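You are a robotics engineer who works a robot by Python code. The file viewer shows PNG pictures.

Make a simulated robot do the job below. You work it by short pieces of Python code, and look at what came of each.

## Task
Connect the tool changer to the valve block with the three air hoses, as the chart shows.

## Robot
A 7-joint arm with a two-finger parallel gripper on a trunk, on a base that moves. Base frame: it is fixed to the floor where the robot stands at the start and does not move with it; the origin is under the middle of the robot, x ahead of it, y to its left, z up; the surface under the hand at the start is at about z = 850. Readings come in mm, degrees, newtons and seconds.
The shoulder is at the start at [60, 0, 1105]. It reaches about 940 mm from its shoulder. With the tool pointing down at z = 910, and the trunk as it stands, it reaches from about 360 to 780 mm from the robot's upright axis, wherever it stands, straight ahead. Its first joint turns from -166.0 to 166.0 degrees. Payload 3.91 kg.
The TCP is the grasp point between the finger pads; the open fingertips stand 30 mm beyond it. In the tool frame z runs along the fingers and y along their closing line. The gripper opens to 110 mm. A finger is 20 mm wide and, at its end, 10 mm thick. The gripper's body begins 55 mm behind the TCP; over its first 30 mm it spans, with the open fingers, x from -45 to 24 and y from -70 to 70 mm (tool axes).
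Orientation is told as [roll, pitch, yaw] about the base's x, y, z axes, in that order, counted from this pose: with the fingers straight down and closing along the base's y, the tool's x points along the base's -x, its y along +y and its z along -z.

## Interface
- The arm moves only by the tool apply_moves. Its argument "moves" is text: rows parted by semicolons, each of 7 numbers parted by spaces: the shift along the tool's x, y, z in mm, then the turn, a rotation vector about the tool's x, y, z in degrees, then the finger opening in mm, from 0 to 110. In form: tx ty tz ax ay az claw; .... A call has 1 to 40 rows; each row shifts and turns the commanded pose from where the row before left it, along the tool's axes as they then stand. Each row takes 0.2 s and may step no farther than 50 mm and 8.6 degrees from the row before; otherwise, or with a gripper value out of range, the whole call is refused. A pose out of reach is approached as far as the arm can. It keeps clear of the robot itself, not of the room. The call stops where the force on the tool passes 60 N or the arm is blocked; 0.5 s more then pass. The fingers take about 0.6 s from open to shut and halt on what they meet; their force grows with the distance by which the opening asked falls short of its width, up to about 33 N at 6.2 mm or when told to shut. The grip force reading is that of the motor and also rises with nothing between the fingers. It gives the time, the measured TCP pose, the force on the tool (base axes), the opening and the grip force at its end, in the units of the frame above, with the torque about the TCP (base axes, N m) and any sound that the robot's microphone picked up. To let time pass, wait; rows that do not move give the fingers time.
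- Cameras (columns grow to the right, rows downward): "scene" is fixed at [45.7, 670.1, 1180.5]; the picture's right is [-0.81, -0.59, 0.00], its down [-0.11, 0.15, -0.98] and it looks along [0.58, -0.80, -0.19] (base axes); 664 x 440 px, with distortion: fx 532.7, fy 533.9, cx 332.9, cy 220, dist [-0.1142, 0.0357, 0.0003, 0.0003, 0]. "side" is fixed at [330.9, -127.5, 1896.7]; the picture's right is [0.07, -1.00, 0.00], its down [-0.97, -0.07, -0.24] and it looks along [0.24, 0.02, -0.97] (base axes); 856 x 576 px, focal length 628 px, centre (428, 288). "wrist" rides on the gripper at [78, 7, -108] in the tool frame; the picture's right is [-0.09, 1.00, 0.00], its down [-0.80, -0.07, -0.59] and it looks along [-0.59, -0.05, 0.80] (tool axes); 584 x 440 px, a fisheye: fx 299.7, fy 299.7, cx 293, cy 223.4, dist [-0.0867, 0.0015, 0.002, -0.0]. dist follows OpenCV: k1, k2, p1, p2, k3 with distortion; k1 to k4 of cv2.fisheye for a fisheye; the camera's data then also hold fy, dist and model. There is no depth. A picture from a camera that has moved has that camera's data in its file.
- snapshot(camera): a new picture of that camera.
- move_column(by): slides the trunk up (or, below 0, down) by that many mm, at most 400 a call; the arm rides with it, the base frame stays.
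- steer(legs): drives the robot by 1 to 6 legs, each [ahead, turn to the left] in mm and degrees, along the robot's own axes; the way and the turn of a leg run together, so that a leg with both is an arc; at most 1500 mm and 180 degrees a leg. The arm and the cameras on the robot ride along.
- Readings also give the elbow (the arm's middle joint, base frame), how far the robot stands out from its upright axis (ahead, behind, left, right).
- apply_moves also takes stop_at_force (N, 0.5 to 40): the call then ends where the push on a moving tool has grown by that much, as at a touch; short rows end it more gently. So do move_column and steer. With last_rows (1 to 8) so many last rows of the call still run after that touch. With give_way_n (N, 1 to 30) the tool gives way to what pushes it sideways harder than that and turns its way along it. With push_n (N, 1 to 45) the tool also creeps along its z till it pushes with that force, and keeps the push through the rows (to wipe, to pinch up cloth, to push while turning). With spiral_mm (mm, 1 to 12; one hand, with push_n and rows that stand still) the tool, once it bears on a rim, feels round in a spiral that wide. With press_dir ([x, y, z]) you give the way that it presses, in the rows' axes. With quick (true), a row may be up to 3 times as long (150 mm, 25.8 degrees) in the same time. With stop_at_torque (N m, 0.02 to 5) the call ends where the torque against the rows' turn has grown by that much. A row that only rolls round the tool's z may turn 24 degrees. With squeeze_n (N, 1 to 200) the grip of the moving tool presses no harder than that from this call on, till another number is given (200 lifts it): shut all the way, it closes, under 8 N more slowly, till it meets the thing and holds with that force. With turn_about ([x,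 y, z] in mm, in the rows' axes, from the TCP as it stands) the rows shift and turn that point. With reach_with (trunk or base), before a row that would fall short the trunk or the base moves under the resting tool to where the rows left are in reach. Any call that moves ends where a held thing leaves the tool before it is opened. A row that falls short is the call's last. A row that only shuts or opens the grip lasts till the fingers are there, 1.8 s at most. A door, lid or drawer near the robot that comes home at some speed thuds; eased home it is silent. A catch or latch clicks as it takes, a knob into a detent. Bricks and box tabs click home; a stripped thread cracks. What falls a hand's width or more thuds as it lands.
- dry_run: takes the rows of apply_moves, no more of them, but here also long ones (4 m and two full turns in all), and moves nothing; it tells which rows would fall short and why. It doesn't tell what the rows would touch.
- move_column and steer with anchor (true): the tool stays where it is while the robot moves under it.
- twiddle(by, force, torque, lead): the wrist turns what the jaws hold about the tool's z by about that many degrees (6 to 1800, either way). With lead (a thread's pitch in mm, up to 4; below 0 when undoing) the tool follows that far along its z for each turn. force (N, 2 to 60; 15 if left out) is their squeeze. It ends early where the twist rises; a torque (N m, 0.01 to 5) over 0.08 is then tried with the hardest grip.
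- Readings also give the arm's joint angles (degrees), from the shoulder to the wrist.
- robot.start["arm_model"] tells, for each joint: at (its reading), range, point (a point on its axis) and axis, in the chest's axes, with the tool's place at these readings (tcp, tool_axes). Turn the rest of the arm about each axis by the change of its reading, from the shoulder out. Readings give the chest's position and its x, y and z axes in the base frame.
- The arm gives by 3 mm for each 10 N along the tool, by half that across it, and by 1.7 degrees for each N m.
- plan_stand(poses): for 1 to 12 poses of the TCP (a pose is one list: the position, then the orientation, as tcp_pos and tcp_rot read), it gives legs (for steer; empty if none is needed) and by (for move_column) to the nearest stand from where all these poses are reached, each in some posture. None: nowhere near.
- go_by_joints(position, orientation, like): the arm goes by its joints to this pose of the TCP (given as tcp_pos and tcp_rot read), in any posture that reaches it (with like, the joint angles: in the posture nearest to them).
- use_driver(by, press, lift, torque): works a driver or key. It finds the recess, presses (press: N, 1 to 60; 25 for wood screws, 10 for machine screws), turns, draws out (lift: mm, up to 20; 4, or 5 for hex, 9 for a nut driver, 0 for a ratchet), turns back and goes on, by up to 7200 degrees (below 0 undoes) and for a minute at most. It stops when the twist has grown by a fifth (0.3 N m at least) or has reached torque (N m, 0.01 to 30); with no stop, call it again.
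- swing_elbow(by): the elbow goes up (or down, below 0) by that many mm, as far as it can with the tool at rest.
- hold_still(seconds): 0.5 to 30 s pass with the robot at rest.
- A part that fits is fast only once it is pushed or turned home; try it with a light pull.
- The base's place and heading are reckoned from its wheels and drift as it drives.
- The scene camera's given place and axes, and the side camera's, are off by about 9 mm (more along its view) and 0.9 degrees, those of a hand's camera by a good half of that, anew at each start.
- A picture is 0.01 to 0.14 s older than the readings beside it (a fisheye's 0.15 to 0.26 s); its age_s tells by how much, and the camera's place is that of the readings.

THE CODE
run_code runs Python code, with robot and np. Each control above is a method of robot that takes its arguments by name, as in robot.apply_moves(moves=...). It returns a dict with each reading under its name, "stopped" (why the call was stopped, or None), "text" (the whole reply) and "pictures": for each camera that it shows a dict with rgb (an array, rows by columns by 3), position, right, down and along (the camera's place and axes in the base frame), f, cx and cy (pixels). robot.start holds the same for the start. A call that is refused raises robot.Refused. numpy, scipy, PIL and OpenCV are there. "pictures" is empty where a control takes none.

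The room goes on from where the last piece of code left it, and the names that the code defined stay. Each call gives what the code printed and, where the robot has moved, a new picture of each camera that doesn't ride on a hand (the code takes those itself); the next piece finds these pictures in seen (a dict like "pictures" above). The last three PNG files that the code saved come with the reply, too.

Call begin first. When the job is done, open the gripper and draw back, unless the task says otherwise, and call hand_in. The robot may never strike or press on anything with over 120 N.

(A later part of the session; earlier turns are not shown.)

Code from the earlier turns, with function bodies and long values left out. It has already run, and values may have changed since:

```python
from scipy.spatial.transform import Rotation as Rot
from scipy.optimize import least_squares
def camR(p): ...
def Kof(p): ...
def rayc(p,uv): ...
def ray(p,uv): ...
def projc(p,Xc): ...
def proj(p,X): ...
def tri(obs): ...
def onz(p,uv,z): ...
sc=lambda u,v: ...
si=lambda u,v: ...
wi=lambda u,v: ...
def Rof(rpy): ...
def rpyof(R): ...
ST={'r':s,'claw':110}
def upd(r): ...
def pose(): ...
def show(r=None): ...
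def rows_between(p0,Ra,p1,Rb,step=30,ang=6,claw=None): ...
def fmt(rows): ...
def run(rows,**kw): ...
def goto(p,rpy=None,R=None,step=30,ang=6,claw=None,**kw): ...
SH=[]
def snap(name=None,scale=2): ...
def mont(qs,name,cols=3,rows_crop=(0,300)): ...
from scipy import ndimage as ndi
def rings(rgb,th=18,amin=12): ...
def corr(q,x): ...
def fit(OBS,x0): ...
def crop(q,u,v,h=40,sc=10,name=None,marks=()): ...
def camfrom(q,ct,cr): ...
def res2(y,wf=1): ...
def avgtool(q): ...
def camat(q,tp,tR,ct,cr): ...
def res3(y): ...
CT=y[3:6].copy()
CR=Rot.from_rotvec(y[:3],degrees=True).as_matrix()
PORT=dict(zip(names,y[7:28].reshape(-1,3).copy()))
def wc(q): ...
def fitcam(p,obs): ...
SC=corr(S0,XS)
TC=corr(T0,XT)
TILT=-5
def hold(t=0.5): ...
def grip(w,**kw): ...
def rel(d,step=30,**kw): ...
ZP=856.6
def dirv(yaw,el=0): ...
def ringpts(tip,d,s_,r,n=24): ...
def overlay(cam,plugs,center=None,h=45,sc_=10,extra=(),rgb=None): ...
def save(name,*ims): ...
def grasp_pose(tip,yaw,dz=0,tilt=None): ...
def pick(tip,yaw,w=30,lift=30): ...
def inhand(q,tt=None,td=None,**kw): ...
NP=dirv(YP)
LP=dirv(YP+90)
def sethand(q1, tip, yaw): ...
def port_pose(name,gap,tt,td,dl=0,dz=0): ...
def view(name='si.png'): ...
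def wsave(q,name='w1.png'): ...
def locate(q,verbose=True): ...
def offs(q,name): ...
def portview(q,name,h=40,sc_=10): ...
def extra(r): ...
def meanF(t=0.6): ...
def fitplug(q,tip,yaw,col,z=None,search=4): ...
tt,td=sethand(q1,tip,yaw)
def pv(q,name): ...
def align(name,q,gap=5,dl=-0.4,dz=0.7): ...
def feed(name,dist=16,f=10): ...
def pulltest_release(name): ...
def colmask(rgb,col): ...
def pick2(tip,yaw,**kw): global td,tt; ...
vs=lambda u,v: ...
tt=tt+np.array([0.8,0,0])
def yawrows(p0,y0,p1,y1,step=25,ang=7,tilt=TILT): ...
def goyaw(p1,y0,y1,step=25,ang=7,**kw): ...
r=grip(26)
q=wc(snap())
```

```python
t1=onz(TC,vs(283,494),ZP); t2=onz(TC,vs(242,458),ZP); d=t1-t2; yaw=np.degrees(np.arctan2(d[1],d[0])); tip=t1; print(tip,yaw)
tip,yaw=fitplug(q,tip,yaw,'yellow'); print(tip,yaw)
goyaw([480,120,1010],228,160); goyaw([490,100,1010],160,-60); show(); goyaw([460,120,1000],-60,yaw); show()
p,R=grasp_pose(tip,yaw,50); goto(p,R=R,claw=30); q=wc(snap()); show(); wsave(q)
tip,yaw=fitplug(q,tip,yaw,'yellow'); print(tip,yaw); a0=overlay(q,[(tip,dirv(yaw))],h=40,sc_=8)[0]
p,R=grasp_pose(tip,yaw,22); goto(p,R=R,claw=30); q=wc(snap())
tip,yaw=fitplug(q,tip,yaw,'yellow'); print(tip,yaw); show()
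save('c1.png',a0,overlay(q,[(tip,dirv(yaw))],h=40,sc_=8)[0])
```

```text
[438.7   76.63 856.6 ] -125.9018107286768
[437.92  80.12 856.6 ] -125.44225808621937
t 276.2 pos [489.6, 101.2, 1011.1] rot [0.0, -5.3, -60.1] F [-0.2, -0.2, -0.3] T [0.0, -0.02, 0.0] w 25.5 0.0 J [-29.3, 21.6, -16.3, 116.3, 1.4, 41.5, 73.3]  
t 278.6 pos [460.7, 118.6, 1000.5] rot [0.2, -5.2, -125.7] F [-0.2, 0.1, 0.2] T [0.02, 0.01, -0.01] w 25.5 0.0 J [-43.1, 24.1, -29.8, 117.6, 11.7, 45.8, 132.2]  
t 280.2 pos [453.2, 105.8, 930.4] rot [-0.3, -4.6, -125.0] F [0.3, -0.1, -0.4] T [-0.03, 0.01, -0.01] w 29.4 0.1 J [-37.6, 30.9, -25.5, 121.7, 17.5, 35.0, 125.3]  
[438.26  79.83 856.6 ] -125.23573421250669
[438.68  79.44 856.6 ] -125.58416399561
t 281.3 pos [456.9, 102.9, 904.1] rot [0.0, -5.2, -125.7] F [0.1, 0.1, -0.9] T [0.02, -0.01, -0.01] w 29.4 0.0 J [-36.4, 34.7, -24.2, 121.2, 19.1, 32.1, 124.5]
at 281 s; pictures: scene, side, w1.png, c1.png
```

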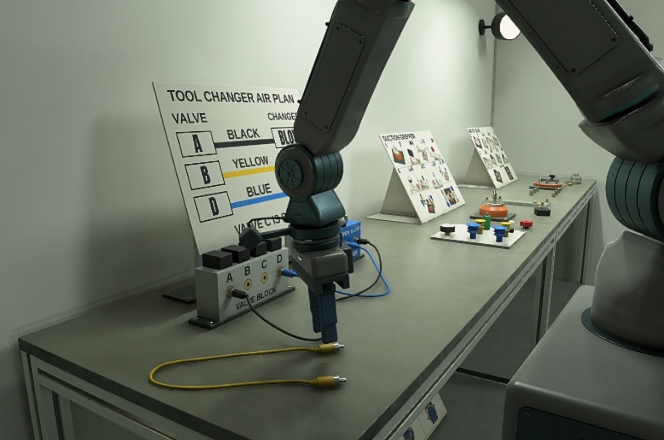

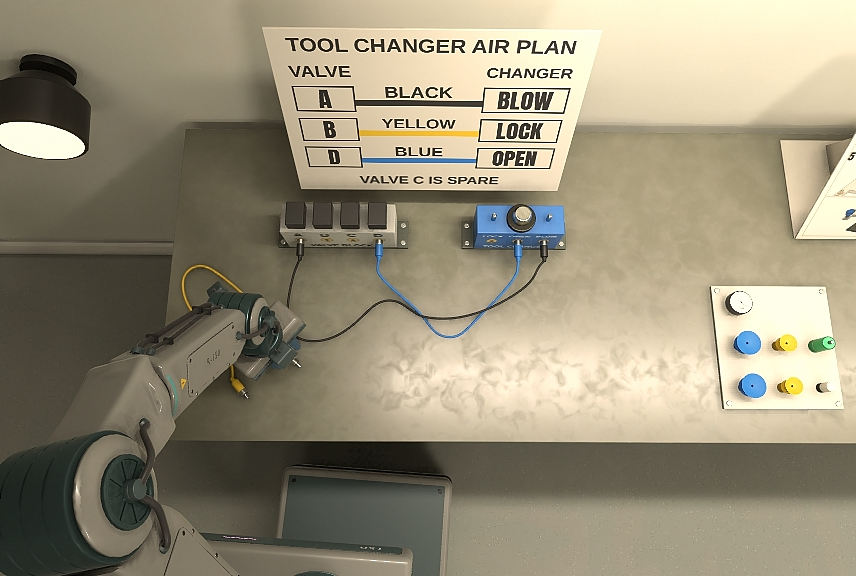

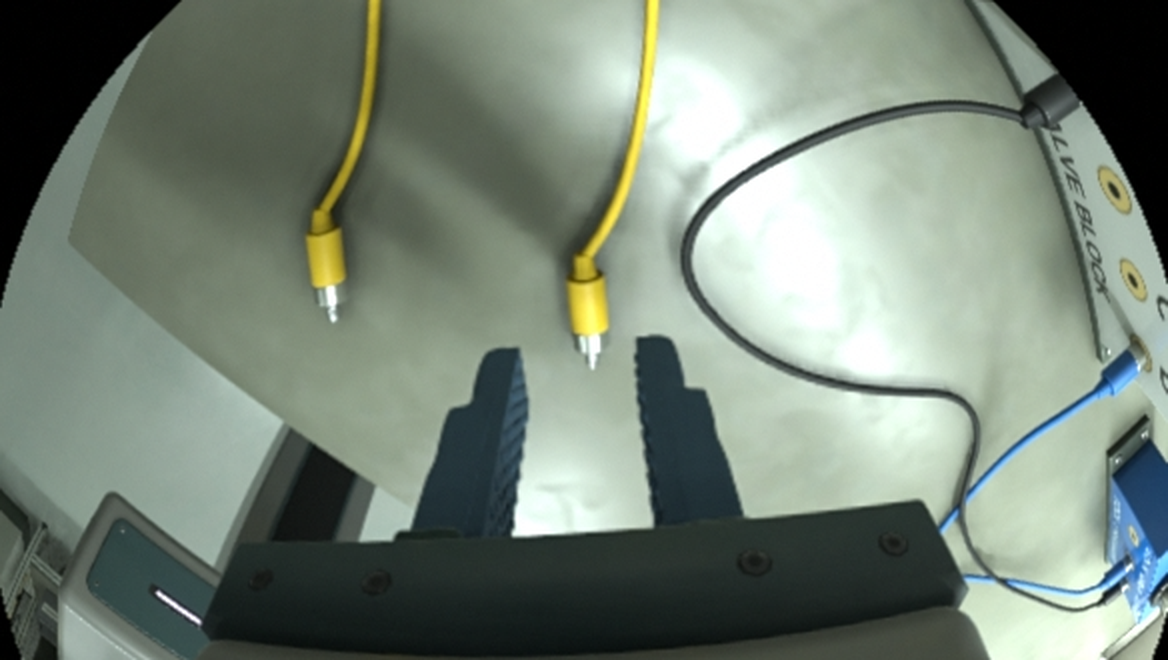

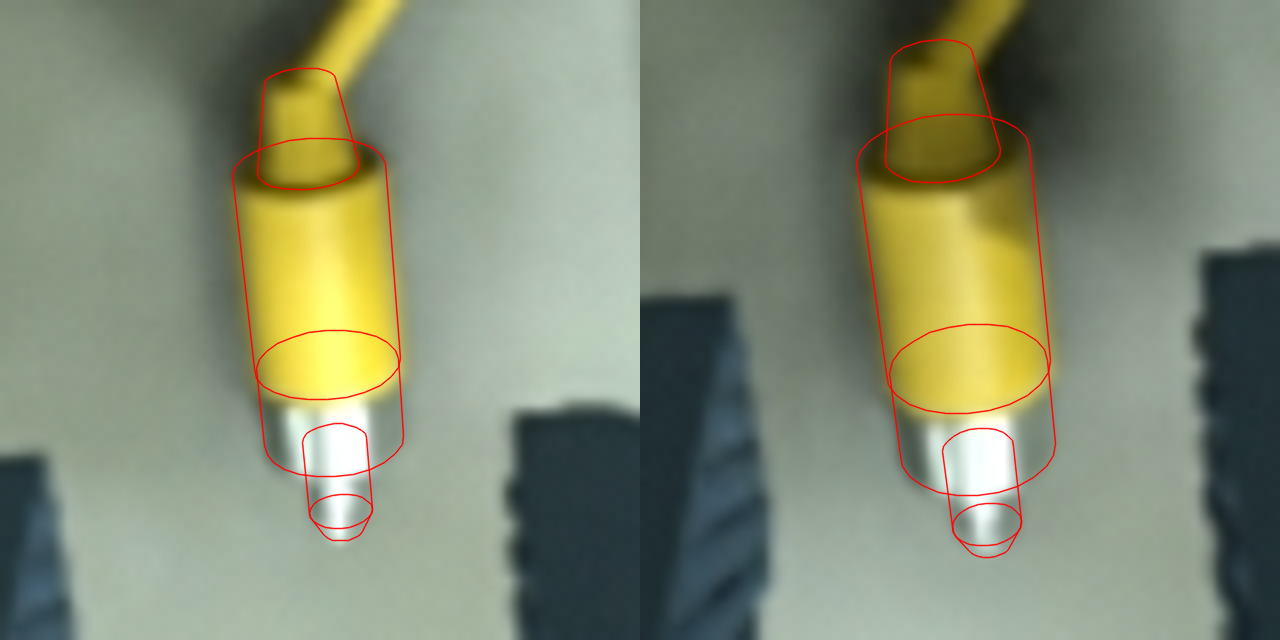

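```python
if pick2(tip,yaw,w=26):
    goto([490,70,937],[0,TILT,-100],step=10,ang=4); view('si0.png')
    goto([545,45,937],[0,TILT,-55],step=10,ang=4); hold(); show(); q=wc(snap()); wsave(q)
```

```text
delta [-0.55 -0.07 -8.93]
at [454.26 103.31 882.27] want [455.67 103.2  881.9 ]
t 285.4 pos [453.8, 103.7, 882.6] rot [0.3, -4.8, -125.1] F [0.3, -1.4, -0.1] T [0.0, -0.03, -0.01] w 11.9 33.0 J [-34.8, 37.2, -21.9, 121.9, 21.0, 28.3, 122.6]  
t 287.5 pos [454.7, 104.3, 912.2] rot [0.3, -4.8, -125.1] F [-0.6, -0.2, -0.1] T [-0.03, -0.01, 0.0] w 11.9 33.1 J [-36.9, 33.4, -24.7, 122.0, 18.9, 32.2, 124.1]  
[-26.23  -0.4   27.98] [-26.35  -0.4   27.84] [-1.    0.    0.08]
t 293.3 pos [544.6, 42.9, 937.0] rot [0.1, -4.7, -55.0] F [0.0, 0.3, 0.8] T [0.02, -0.02, 0.0] w 11.9 33.4 J [-13.7, 33.5, -8.6, 110.4, 0.9, 34.1, 60.9]
at 294 s; pictures: scene, side, c1.png, si0.png, w1.png
```

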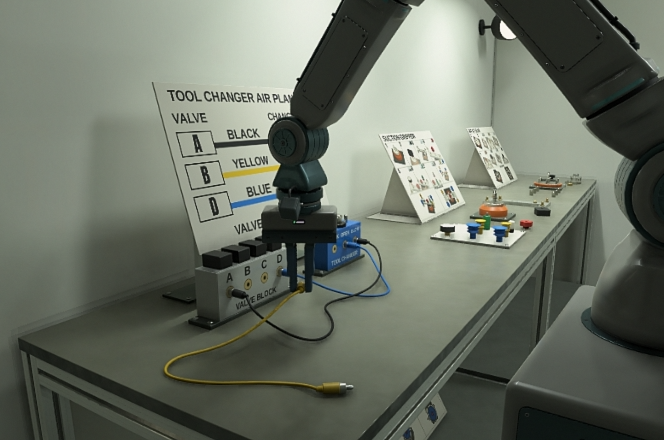

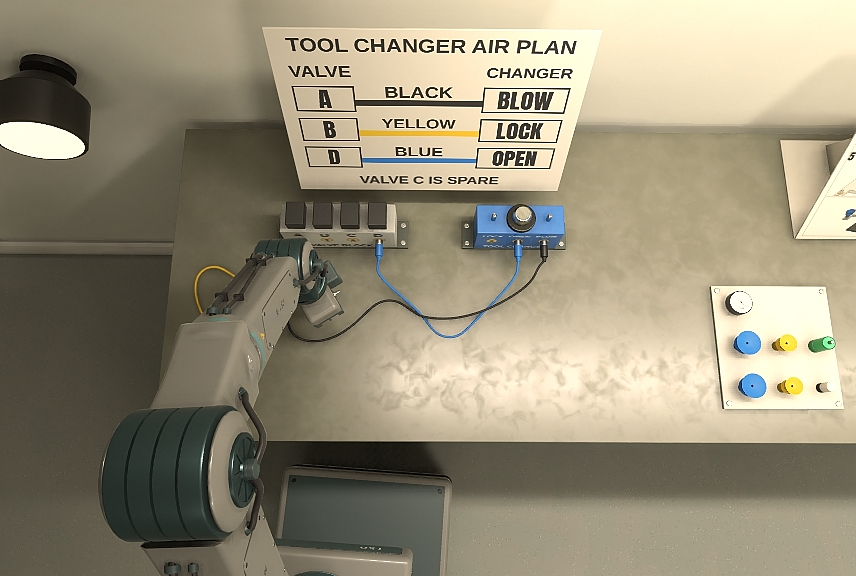

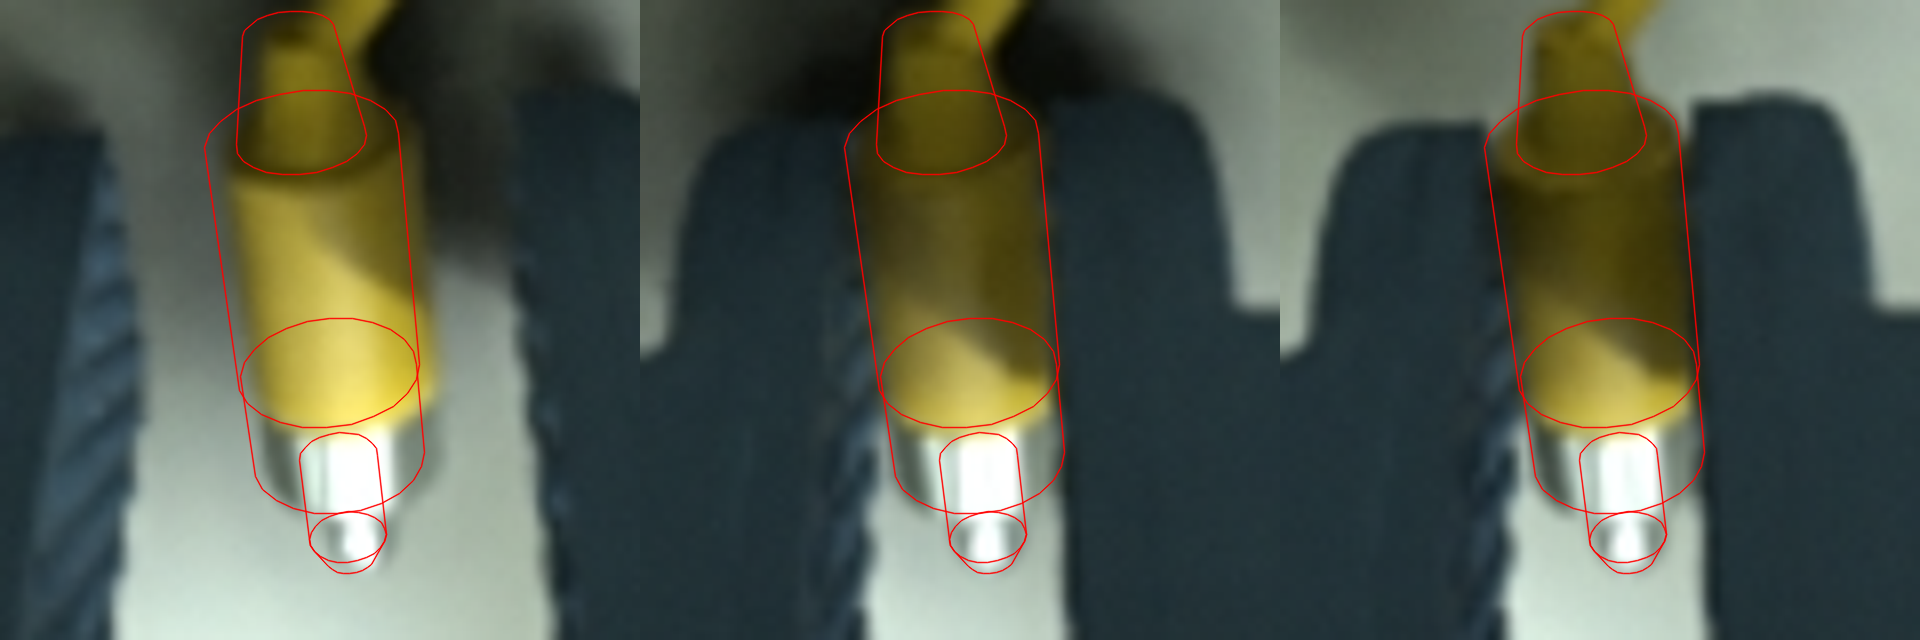

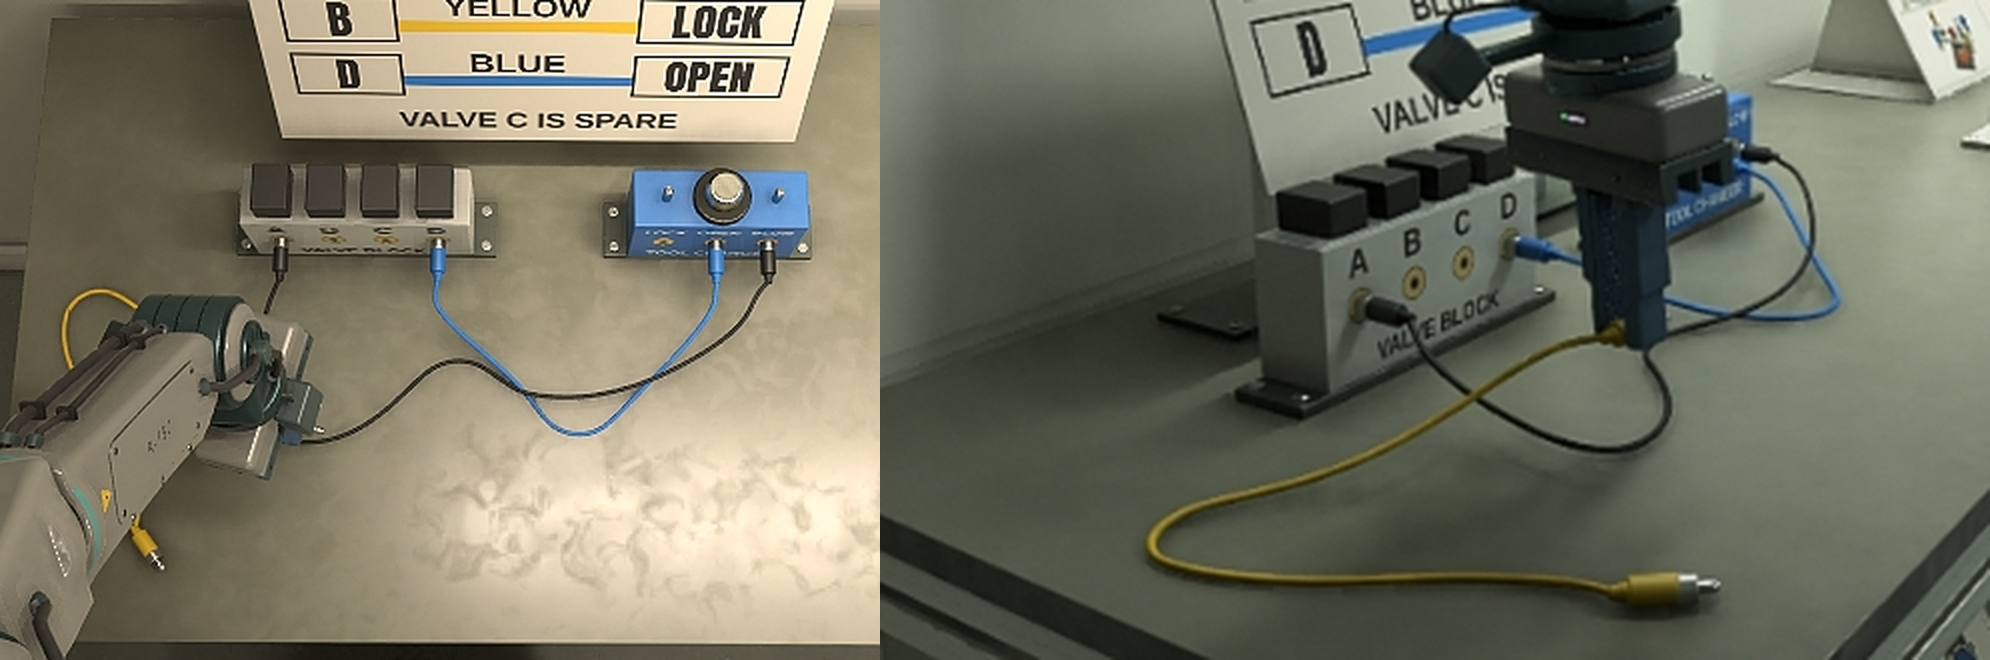

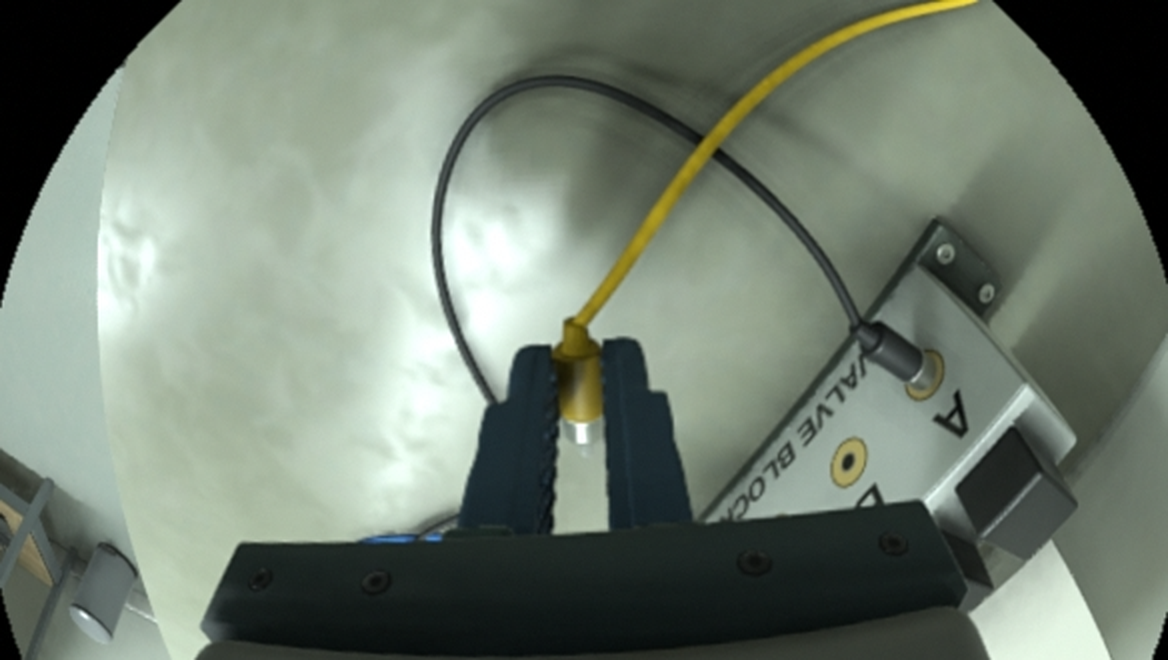

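```python
goto([575,44,932],[0,TILT,-20],step=8,ang=4); view('si0.png')
p,R=port_pose('B',22,tt,td,dz=1); goto(p,R=R,step=8,ang=4); q=locate(wc(snap())); o=offs(q,'B'); show(); wsave(q)
```

```text
B [-1.96  2.14] 0.83 False
LOCK [0.54 1.14] 0.43 False
B tip along,left,up [-21.65   0.18   0.88] axis yaw,el 0.32 0.23
t 299.1 pos [599.8, 49.5, 925.2] rot [0.0, -5.0, 4.3] F [-0.5, 0.0, 0.0] T [0.01, -0.01, -0.01] w 11.9 33.4 J [2.0, 39.9, 9.7, 100.7, -10.9, 35.2, 9.6]
at 299 s; pictures: scene, side, si0.png, w1.png
```

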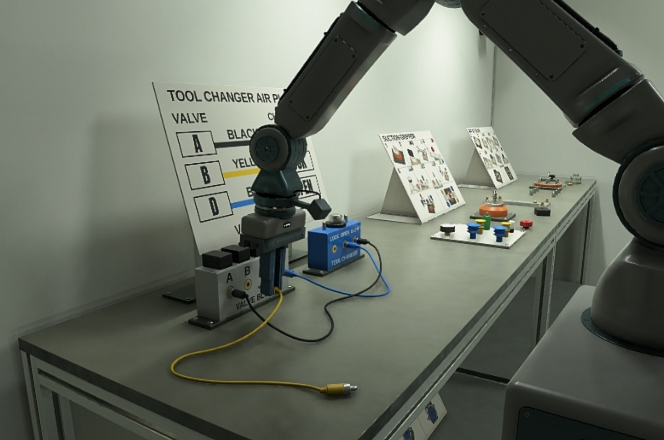

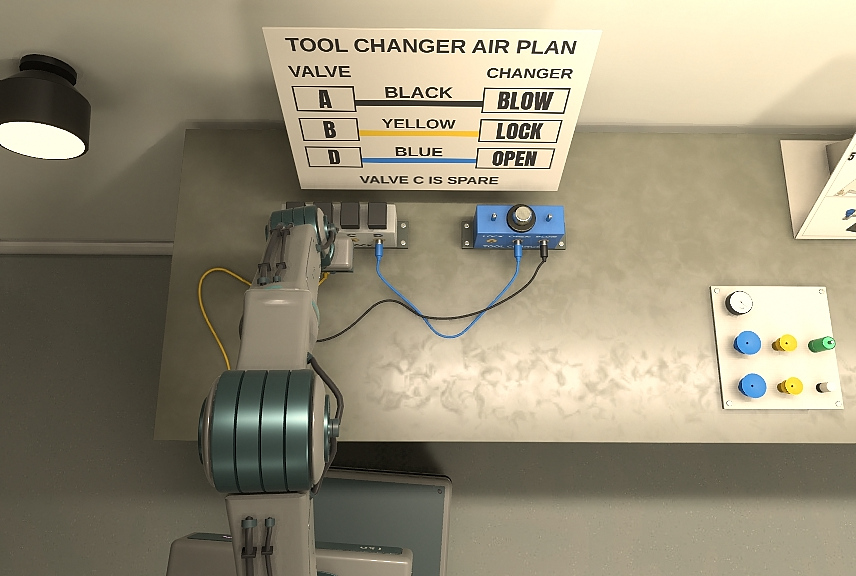

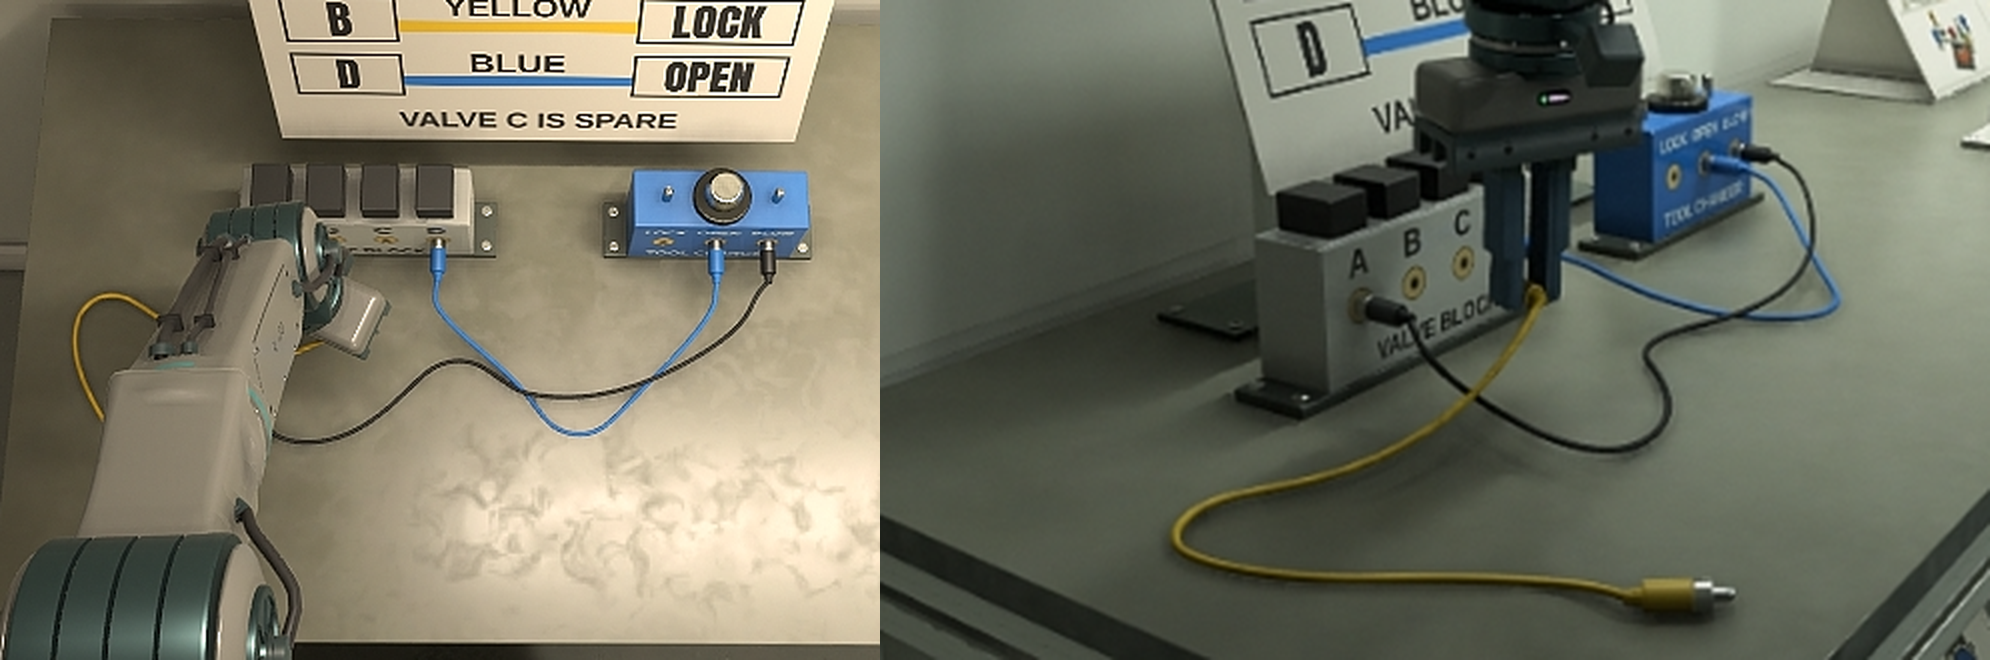

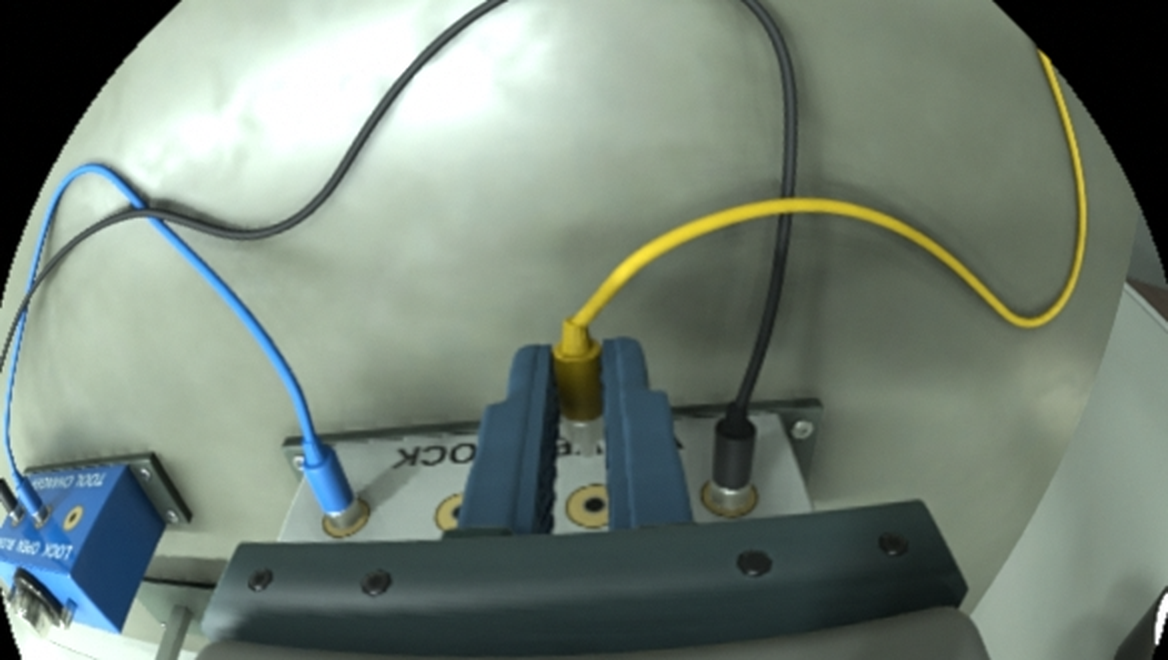

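```python
def bore(q,name):
    uv=proj(q,PORT[name])[0]; a,g=crop(q,*uv,h=9,sc=10); gr=ndi.gaussian_filter(a.astype(float).mean(2),3)
    j=np.unravel_index(gr[40:140,40:140].argmin(),(100,100)); j=(j[0]+40,j[1]+40); lo=gr[j]
    th=lo+0.4*(np.median(gr[60:120,15:30])-lo); lab,n=ndi.label(gr<th); m=lab==lab[j]; ys,xs=np.nonzero(m)
    c=np.array(g(xs.mean()+.5,ys.mean()+.5)); return c,c-uv,m.sum()/100
# bias of the bore's centre, from earlier well-located pictures
for qq in SH[-140:]:
    c=wc(qq)
    for nm in ('D','OPEN','BLOW','A'):
        e=c['tp']-PORT[nm]
        if abs(e@LP)<3 and -60<e@NP<-42 and abs(e[2]-25.5)<3 and qq['w']<14: print(nm,round(e@NP,1),*bore(locate(c,False),nm)[1:])
print('B',*bore(q,'B'))
```

```text
D -55.1 [1.66 0.76] 59.61
OPEN -50.2 [-0.2  -0.71] 46.61
BLOW -51.6 [ 0.4  -0.69] 45.77
A -53.5 [-0.01 -0.72] 45.72
B [296.78 252.  ] [1.04 1.21] 47.63
at 299 s; pictures: none, as the robot has not moved
```

```python
def locate_b(q,name):
    c,e,ar=bore(q,name); uv=c-np.array([0,-0.65]); print('bore',e,ar)
    def mk(x): return camat(q,q['tp']+x[:3],Rot.from_rotvec(x[3:],degrees=True).as_matrix()@q['tR'],CT,CR)
    f=least_squares(lambda x:np.r_[(proj(mk(x),PORT[name])[0]-uv)/0.3,x[:3]/.55,x[3:]/.08],np.zeros(6))
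    return mk(f.x)
def align_b(name,q,gap=7,dl=-0.45,dz=0.9):
    q=locate_b(q,name)
    for i in range(4):
        o=offs(q,name); d=NP*(-gap-o[0])+LP*(dl-o[1])+np.array([0,0,dz-o[2]])
        if abs(dl-o[1])<0.45 and abs(dz-o[2])<0.5 and abs(gap+o[0])<2: break
        rel(d,step=4,stop_at_force=4); q=locate_b(wc(snap()),name)
    return q
qa=align_b('B',q)
save('c1.png',*pv(qa,'B'))
```

```text
bore [1.04 1.21] 47.63
B tip along,left,up [-22.42  -0.34   0.1 ] axis yaw,el 0.31 0.21
bore [ 0.95 -1.51] 54.94
B tip along,left,up [-7.01 -1.17  1.11] axis yaw,el 0.23 0.21
bore [ 0.66 -0.88] 53.02
B tip along,left,up [-7.16 -0.17  0.61] axis yaw,el 0.29 0.19
at 302 s; pictures: scene, side, c1.png
```

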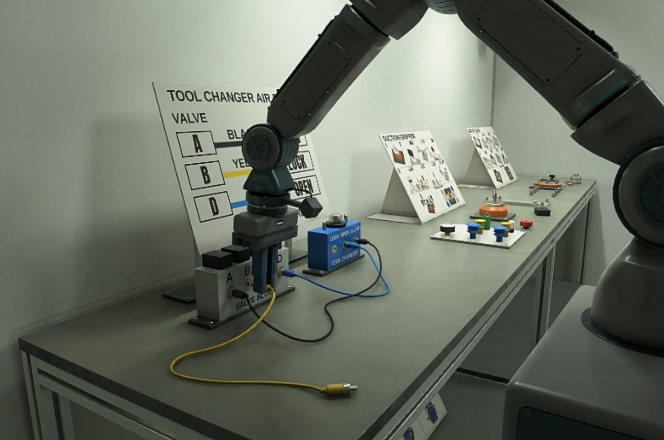

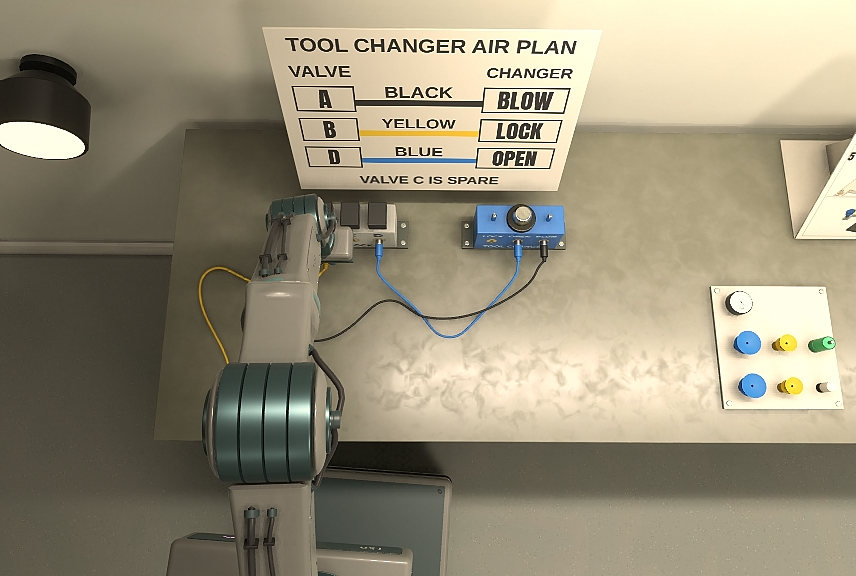

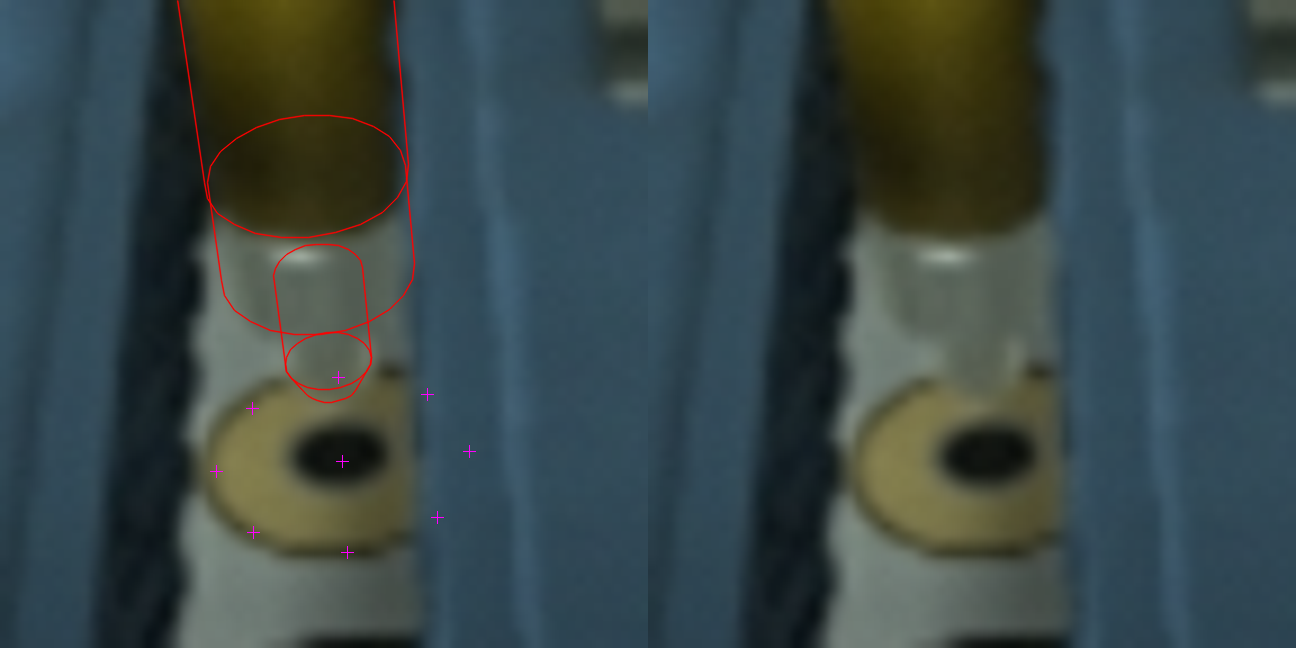

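```python
q,o,r=feed('B',19); a=pv(q,'B')[0]; heard='snap' in r['text']
if o[0]>2:
    q,o,r=feed('B',16,25); show(); heard|='snap' in r['text']
save('c1.png',a,*pv(q,'B'))
if heard and o[0]>6:
    if pulltest_release('B'): goto([540,-20,1000],[0,TILT,-20]); view()
```

```text
STOPPED stopped in row 17: the force on the tool changed by as much as was asked; the commanded pose now lies on the row's line, as far along as the tool got
  >> stopped in row 17: the force on the tool changed by as much as was asked; the commanded pose now lies on the row's line, as far along as the tool got
F [-3.03 -1.06  0.7 ]
B tip along,left,up [ 3.98 -0.15  0.62] axis yaw,el 0.14 -0.17
  >> heard: snap
F [-26.47  -0.46   3.47]
B tip along,left,up [ 9.03 -0.48 -0.31] axis yaw,el 0.17 -1.31
t 311.3 pos [631.0, 51.7, 924.7] rot [-0.1, -3.5, 4.2] F [-26.7, -1.6, 3.5] T [-0.06, 0.49, -0.05] w 11.8 33.0 J [1.5, 44.4, 9.8, 91.4, -10.4, 41.7, 8.8]  
[-5.06 -0.61  0.85]
[-2.84 -0.56  0.41]
[-0.26 -0.29  0.12]
[ 4.25  0.38 -0.76]
[ 7.6  -0.6  -0.88]
B tip along,left,up [ 8.76 -0.52 -0.11] axis yaw,el 0.21 0.86
[-1.16 -0.68  0.58]
at 324 s; pictures: scene, side, c1.png, c0.png, si.png
```

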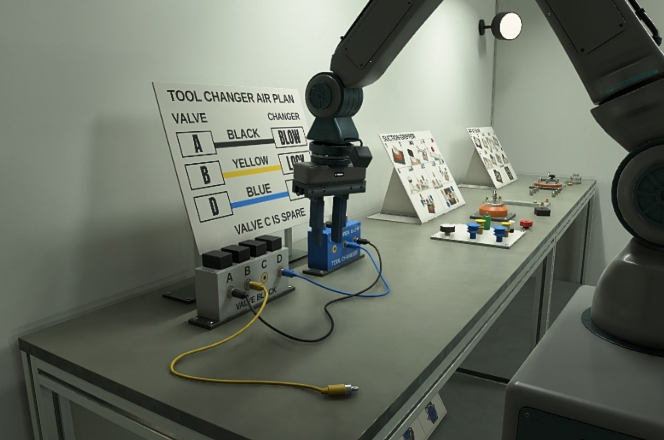

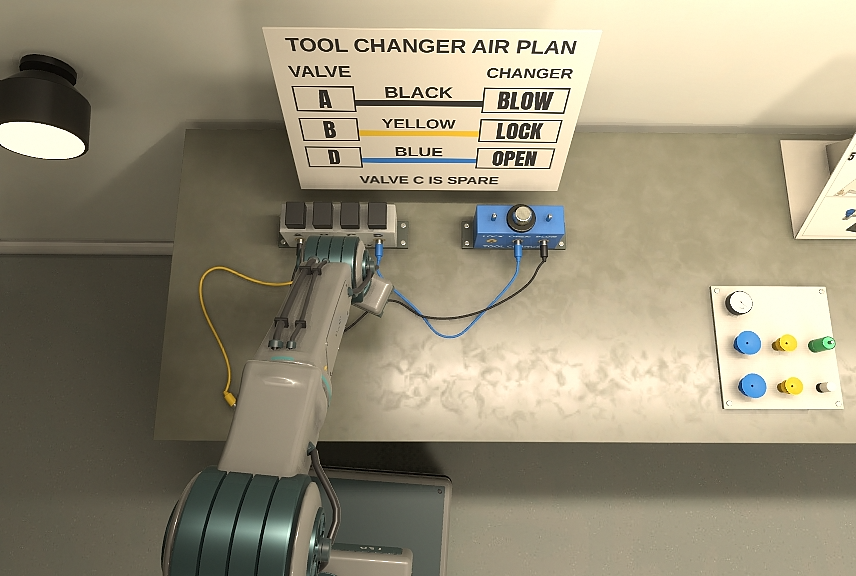

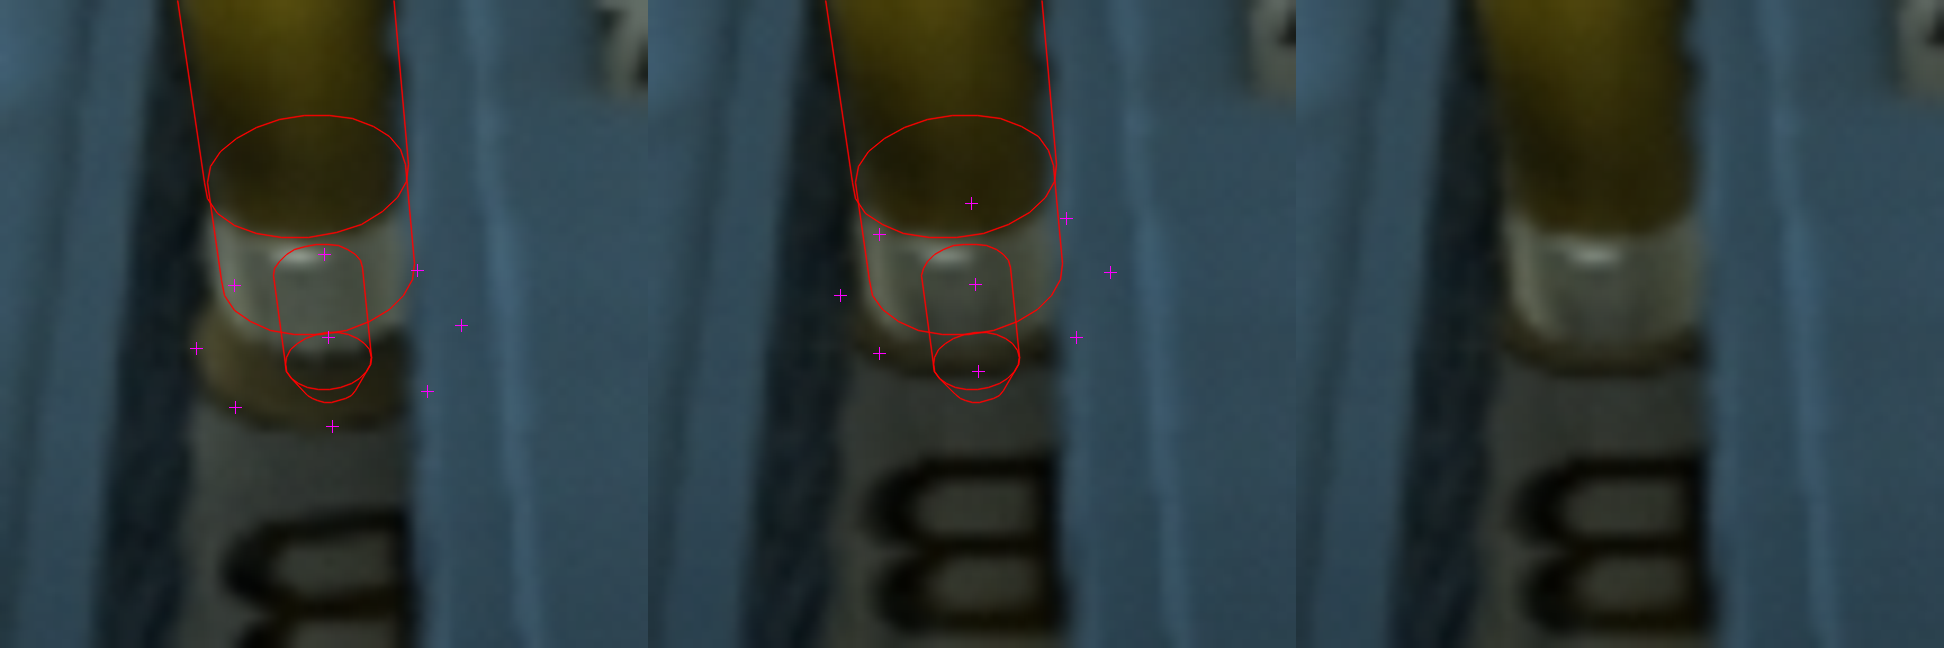

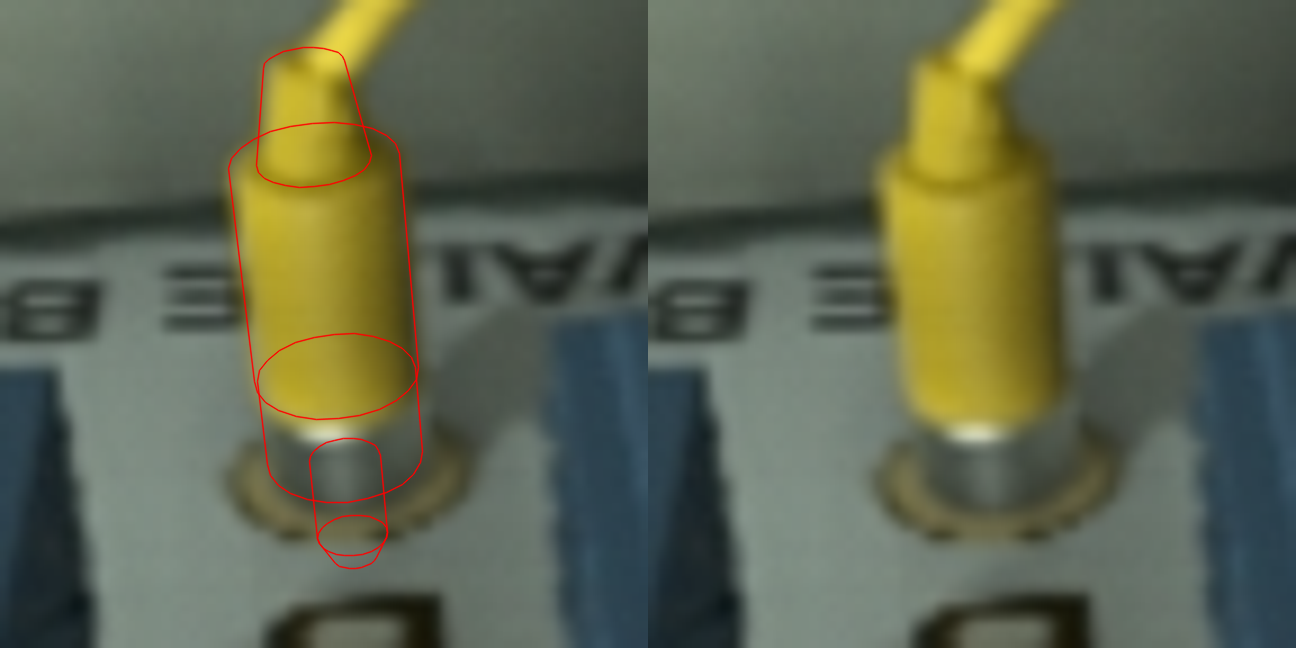

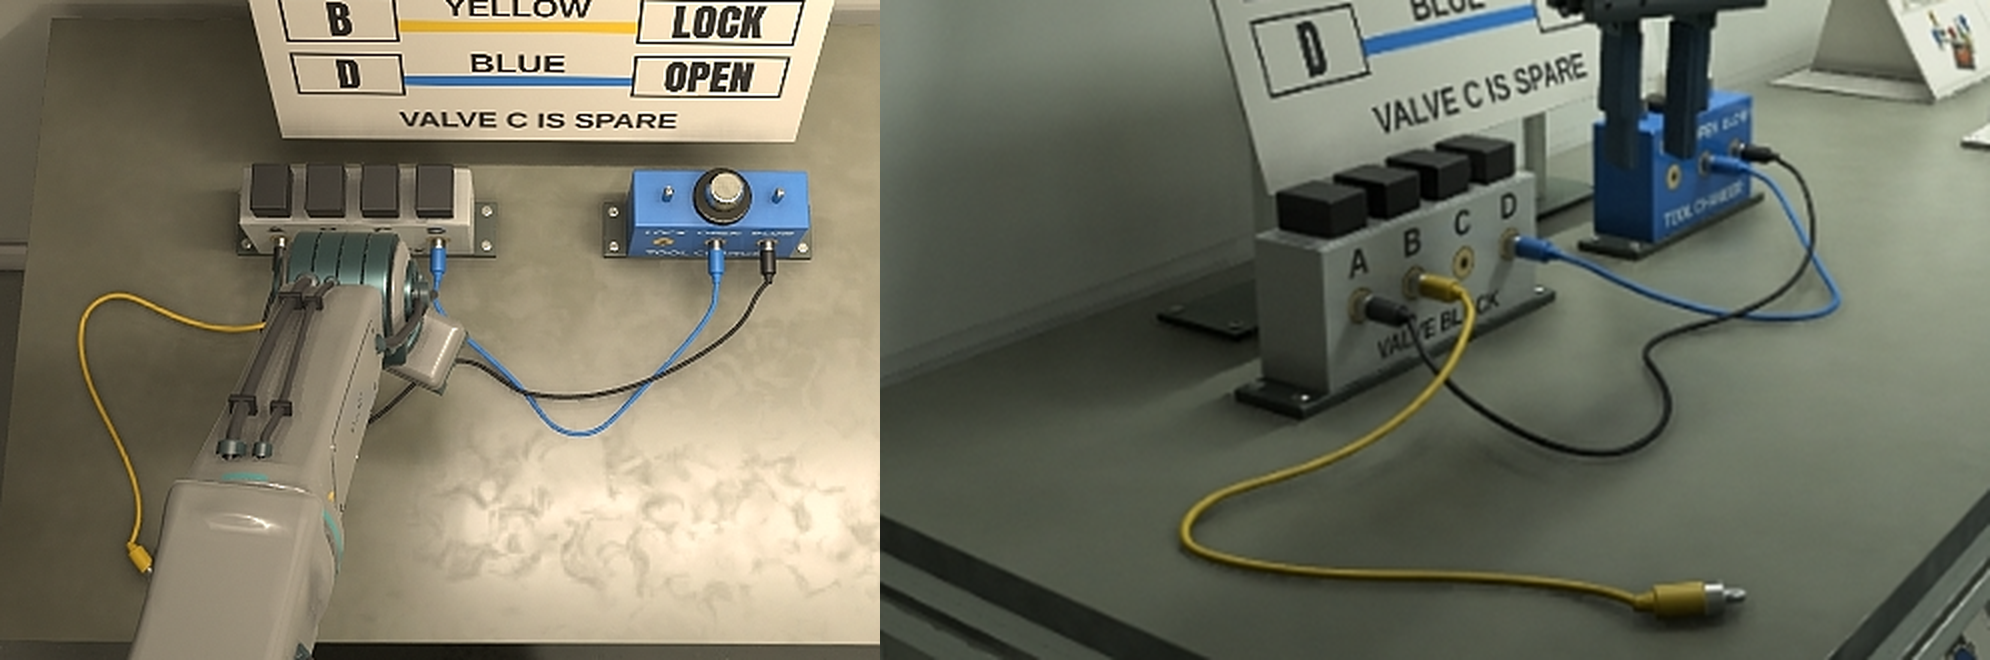

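```python
vc=lambda u,v:(70+(u-880+.5)/3-.5,190+(v+.5)/3-.5)
t1=onz(SC,vc(1745,595),ZP); t2=onz(TC,vs(131,543),ZP); d=t1-t2; yaw=np.degrees(np.arctan2(d[1],d[0])); tip=t1; print(tip,t2,yaw)
p,R=grasp_pose(tip,yaw,90); r=goyaw(p,-20,yaw); extra(r)
p,R=grasp_pose(tip,yaw,50); goto(p,R=R,claw=30); q=wc(snap()); show(); wsave(q)
tip,yaw=fitplug(q,tip,yaw,'yellow'); print(tip,yaw); a0=overlay(q,[(tip,dirv(yaw))],h=40,sc_=8)[0]
p,R=grasp_pose(tip,yaw,22); goto(p,R=R,claw=30); q=wc(snap())
tip,yaw=fitplug(q,tip,yaw,'yellow'); print(tip,yaw); show()
save('c1.png',a0,overlay(q,[(tip,dirv(yaw))],h=40,sc_=8)[0])
```

```text
[356.37 166.3  856.6 ] [389.23 196.45 856.6 ] -137.46372914082897
t 329.0 pos [376.4, 185.1, 930.7] rot [0.0, -4.9, -137.4] F [-0.3, -0.8, -0.7] T [0.01, 0.02, -0.04] w 29.7 0.1 J [-46.6, 26.2, -18.1, 128.6, 13.1, 31.8, 155.9]  
[357.26 168.32 856.6 ] -135.88934950448876
[358.1  170.01 856.6 ] -136.4356746445105
t 330.1 pos [379.8, 189.9, 902.4] rot [-0.1, -5.4, -135.9] F [-0.2, -0.6, 0.3] T [0.01, 0.01, -0.02] w 29.7 0.1 J [-43.6, 30.4, -14.3, 127.9, 12.7, 28.4, 155.3]
at 330 s; pictures: scene, side, w1.png, c1.png
```

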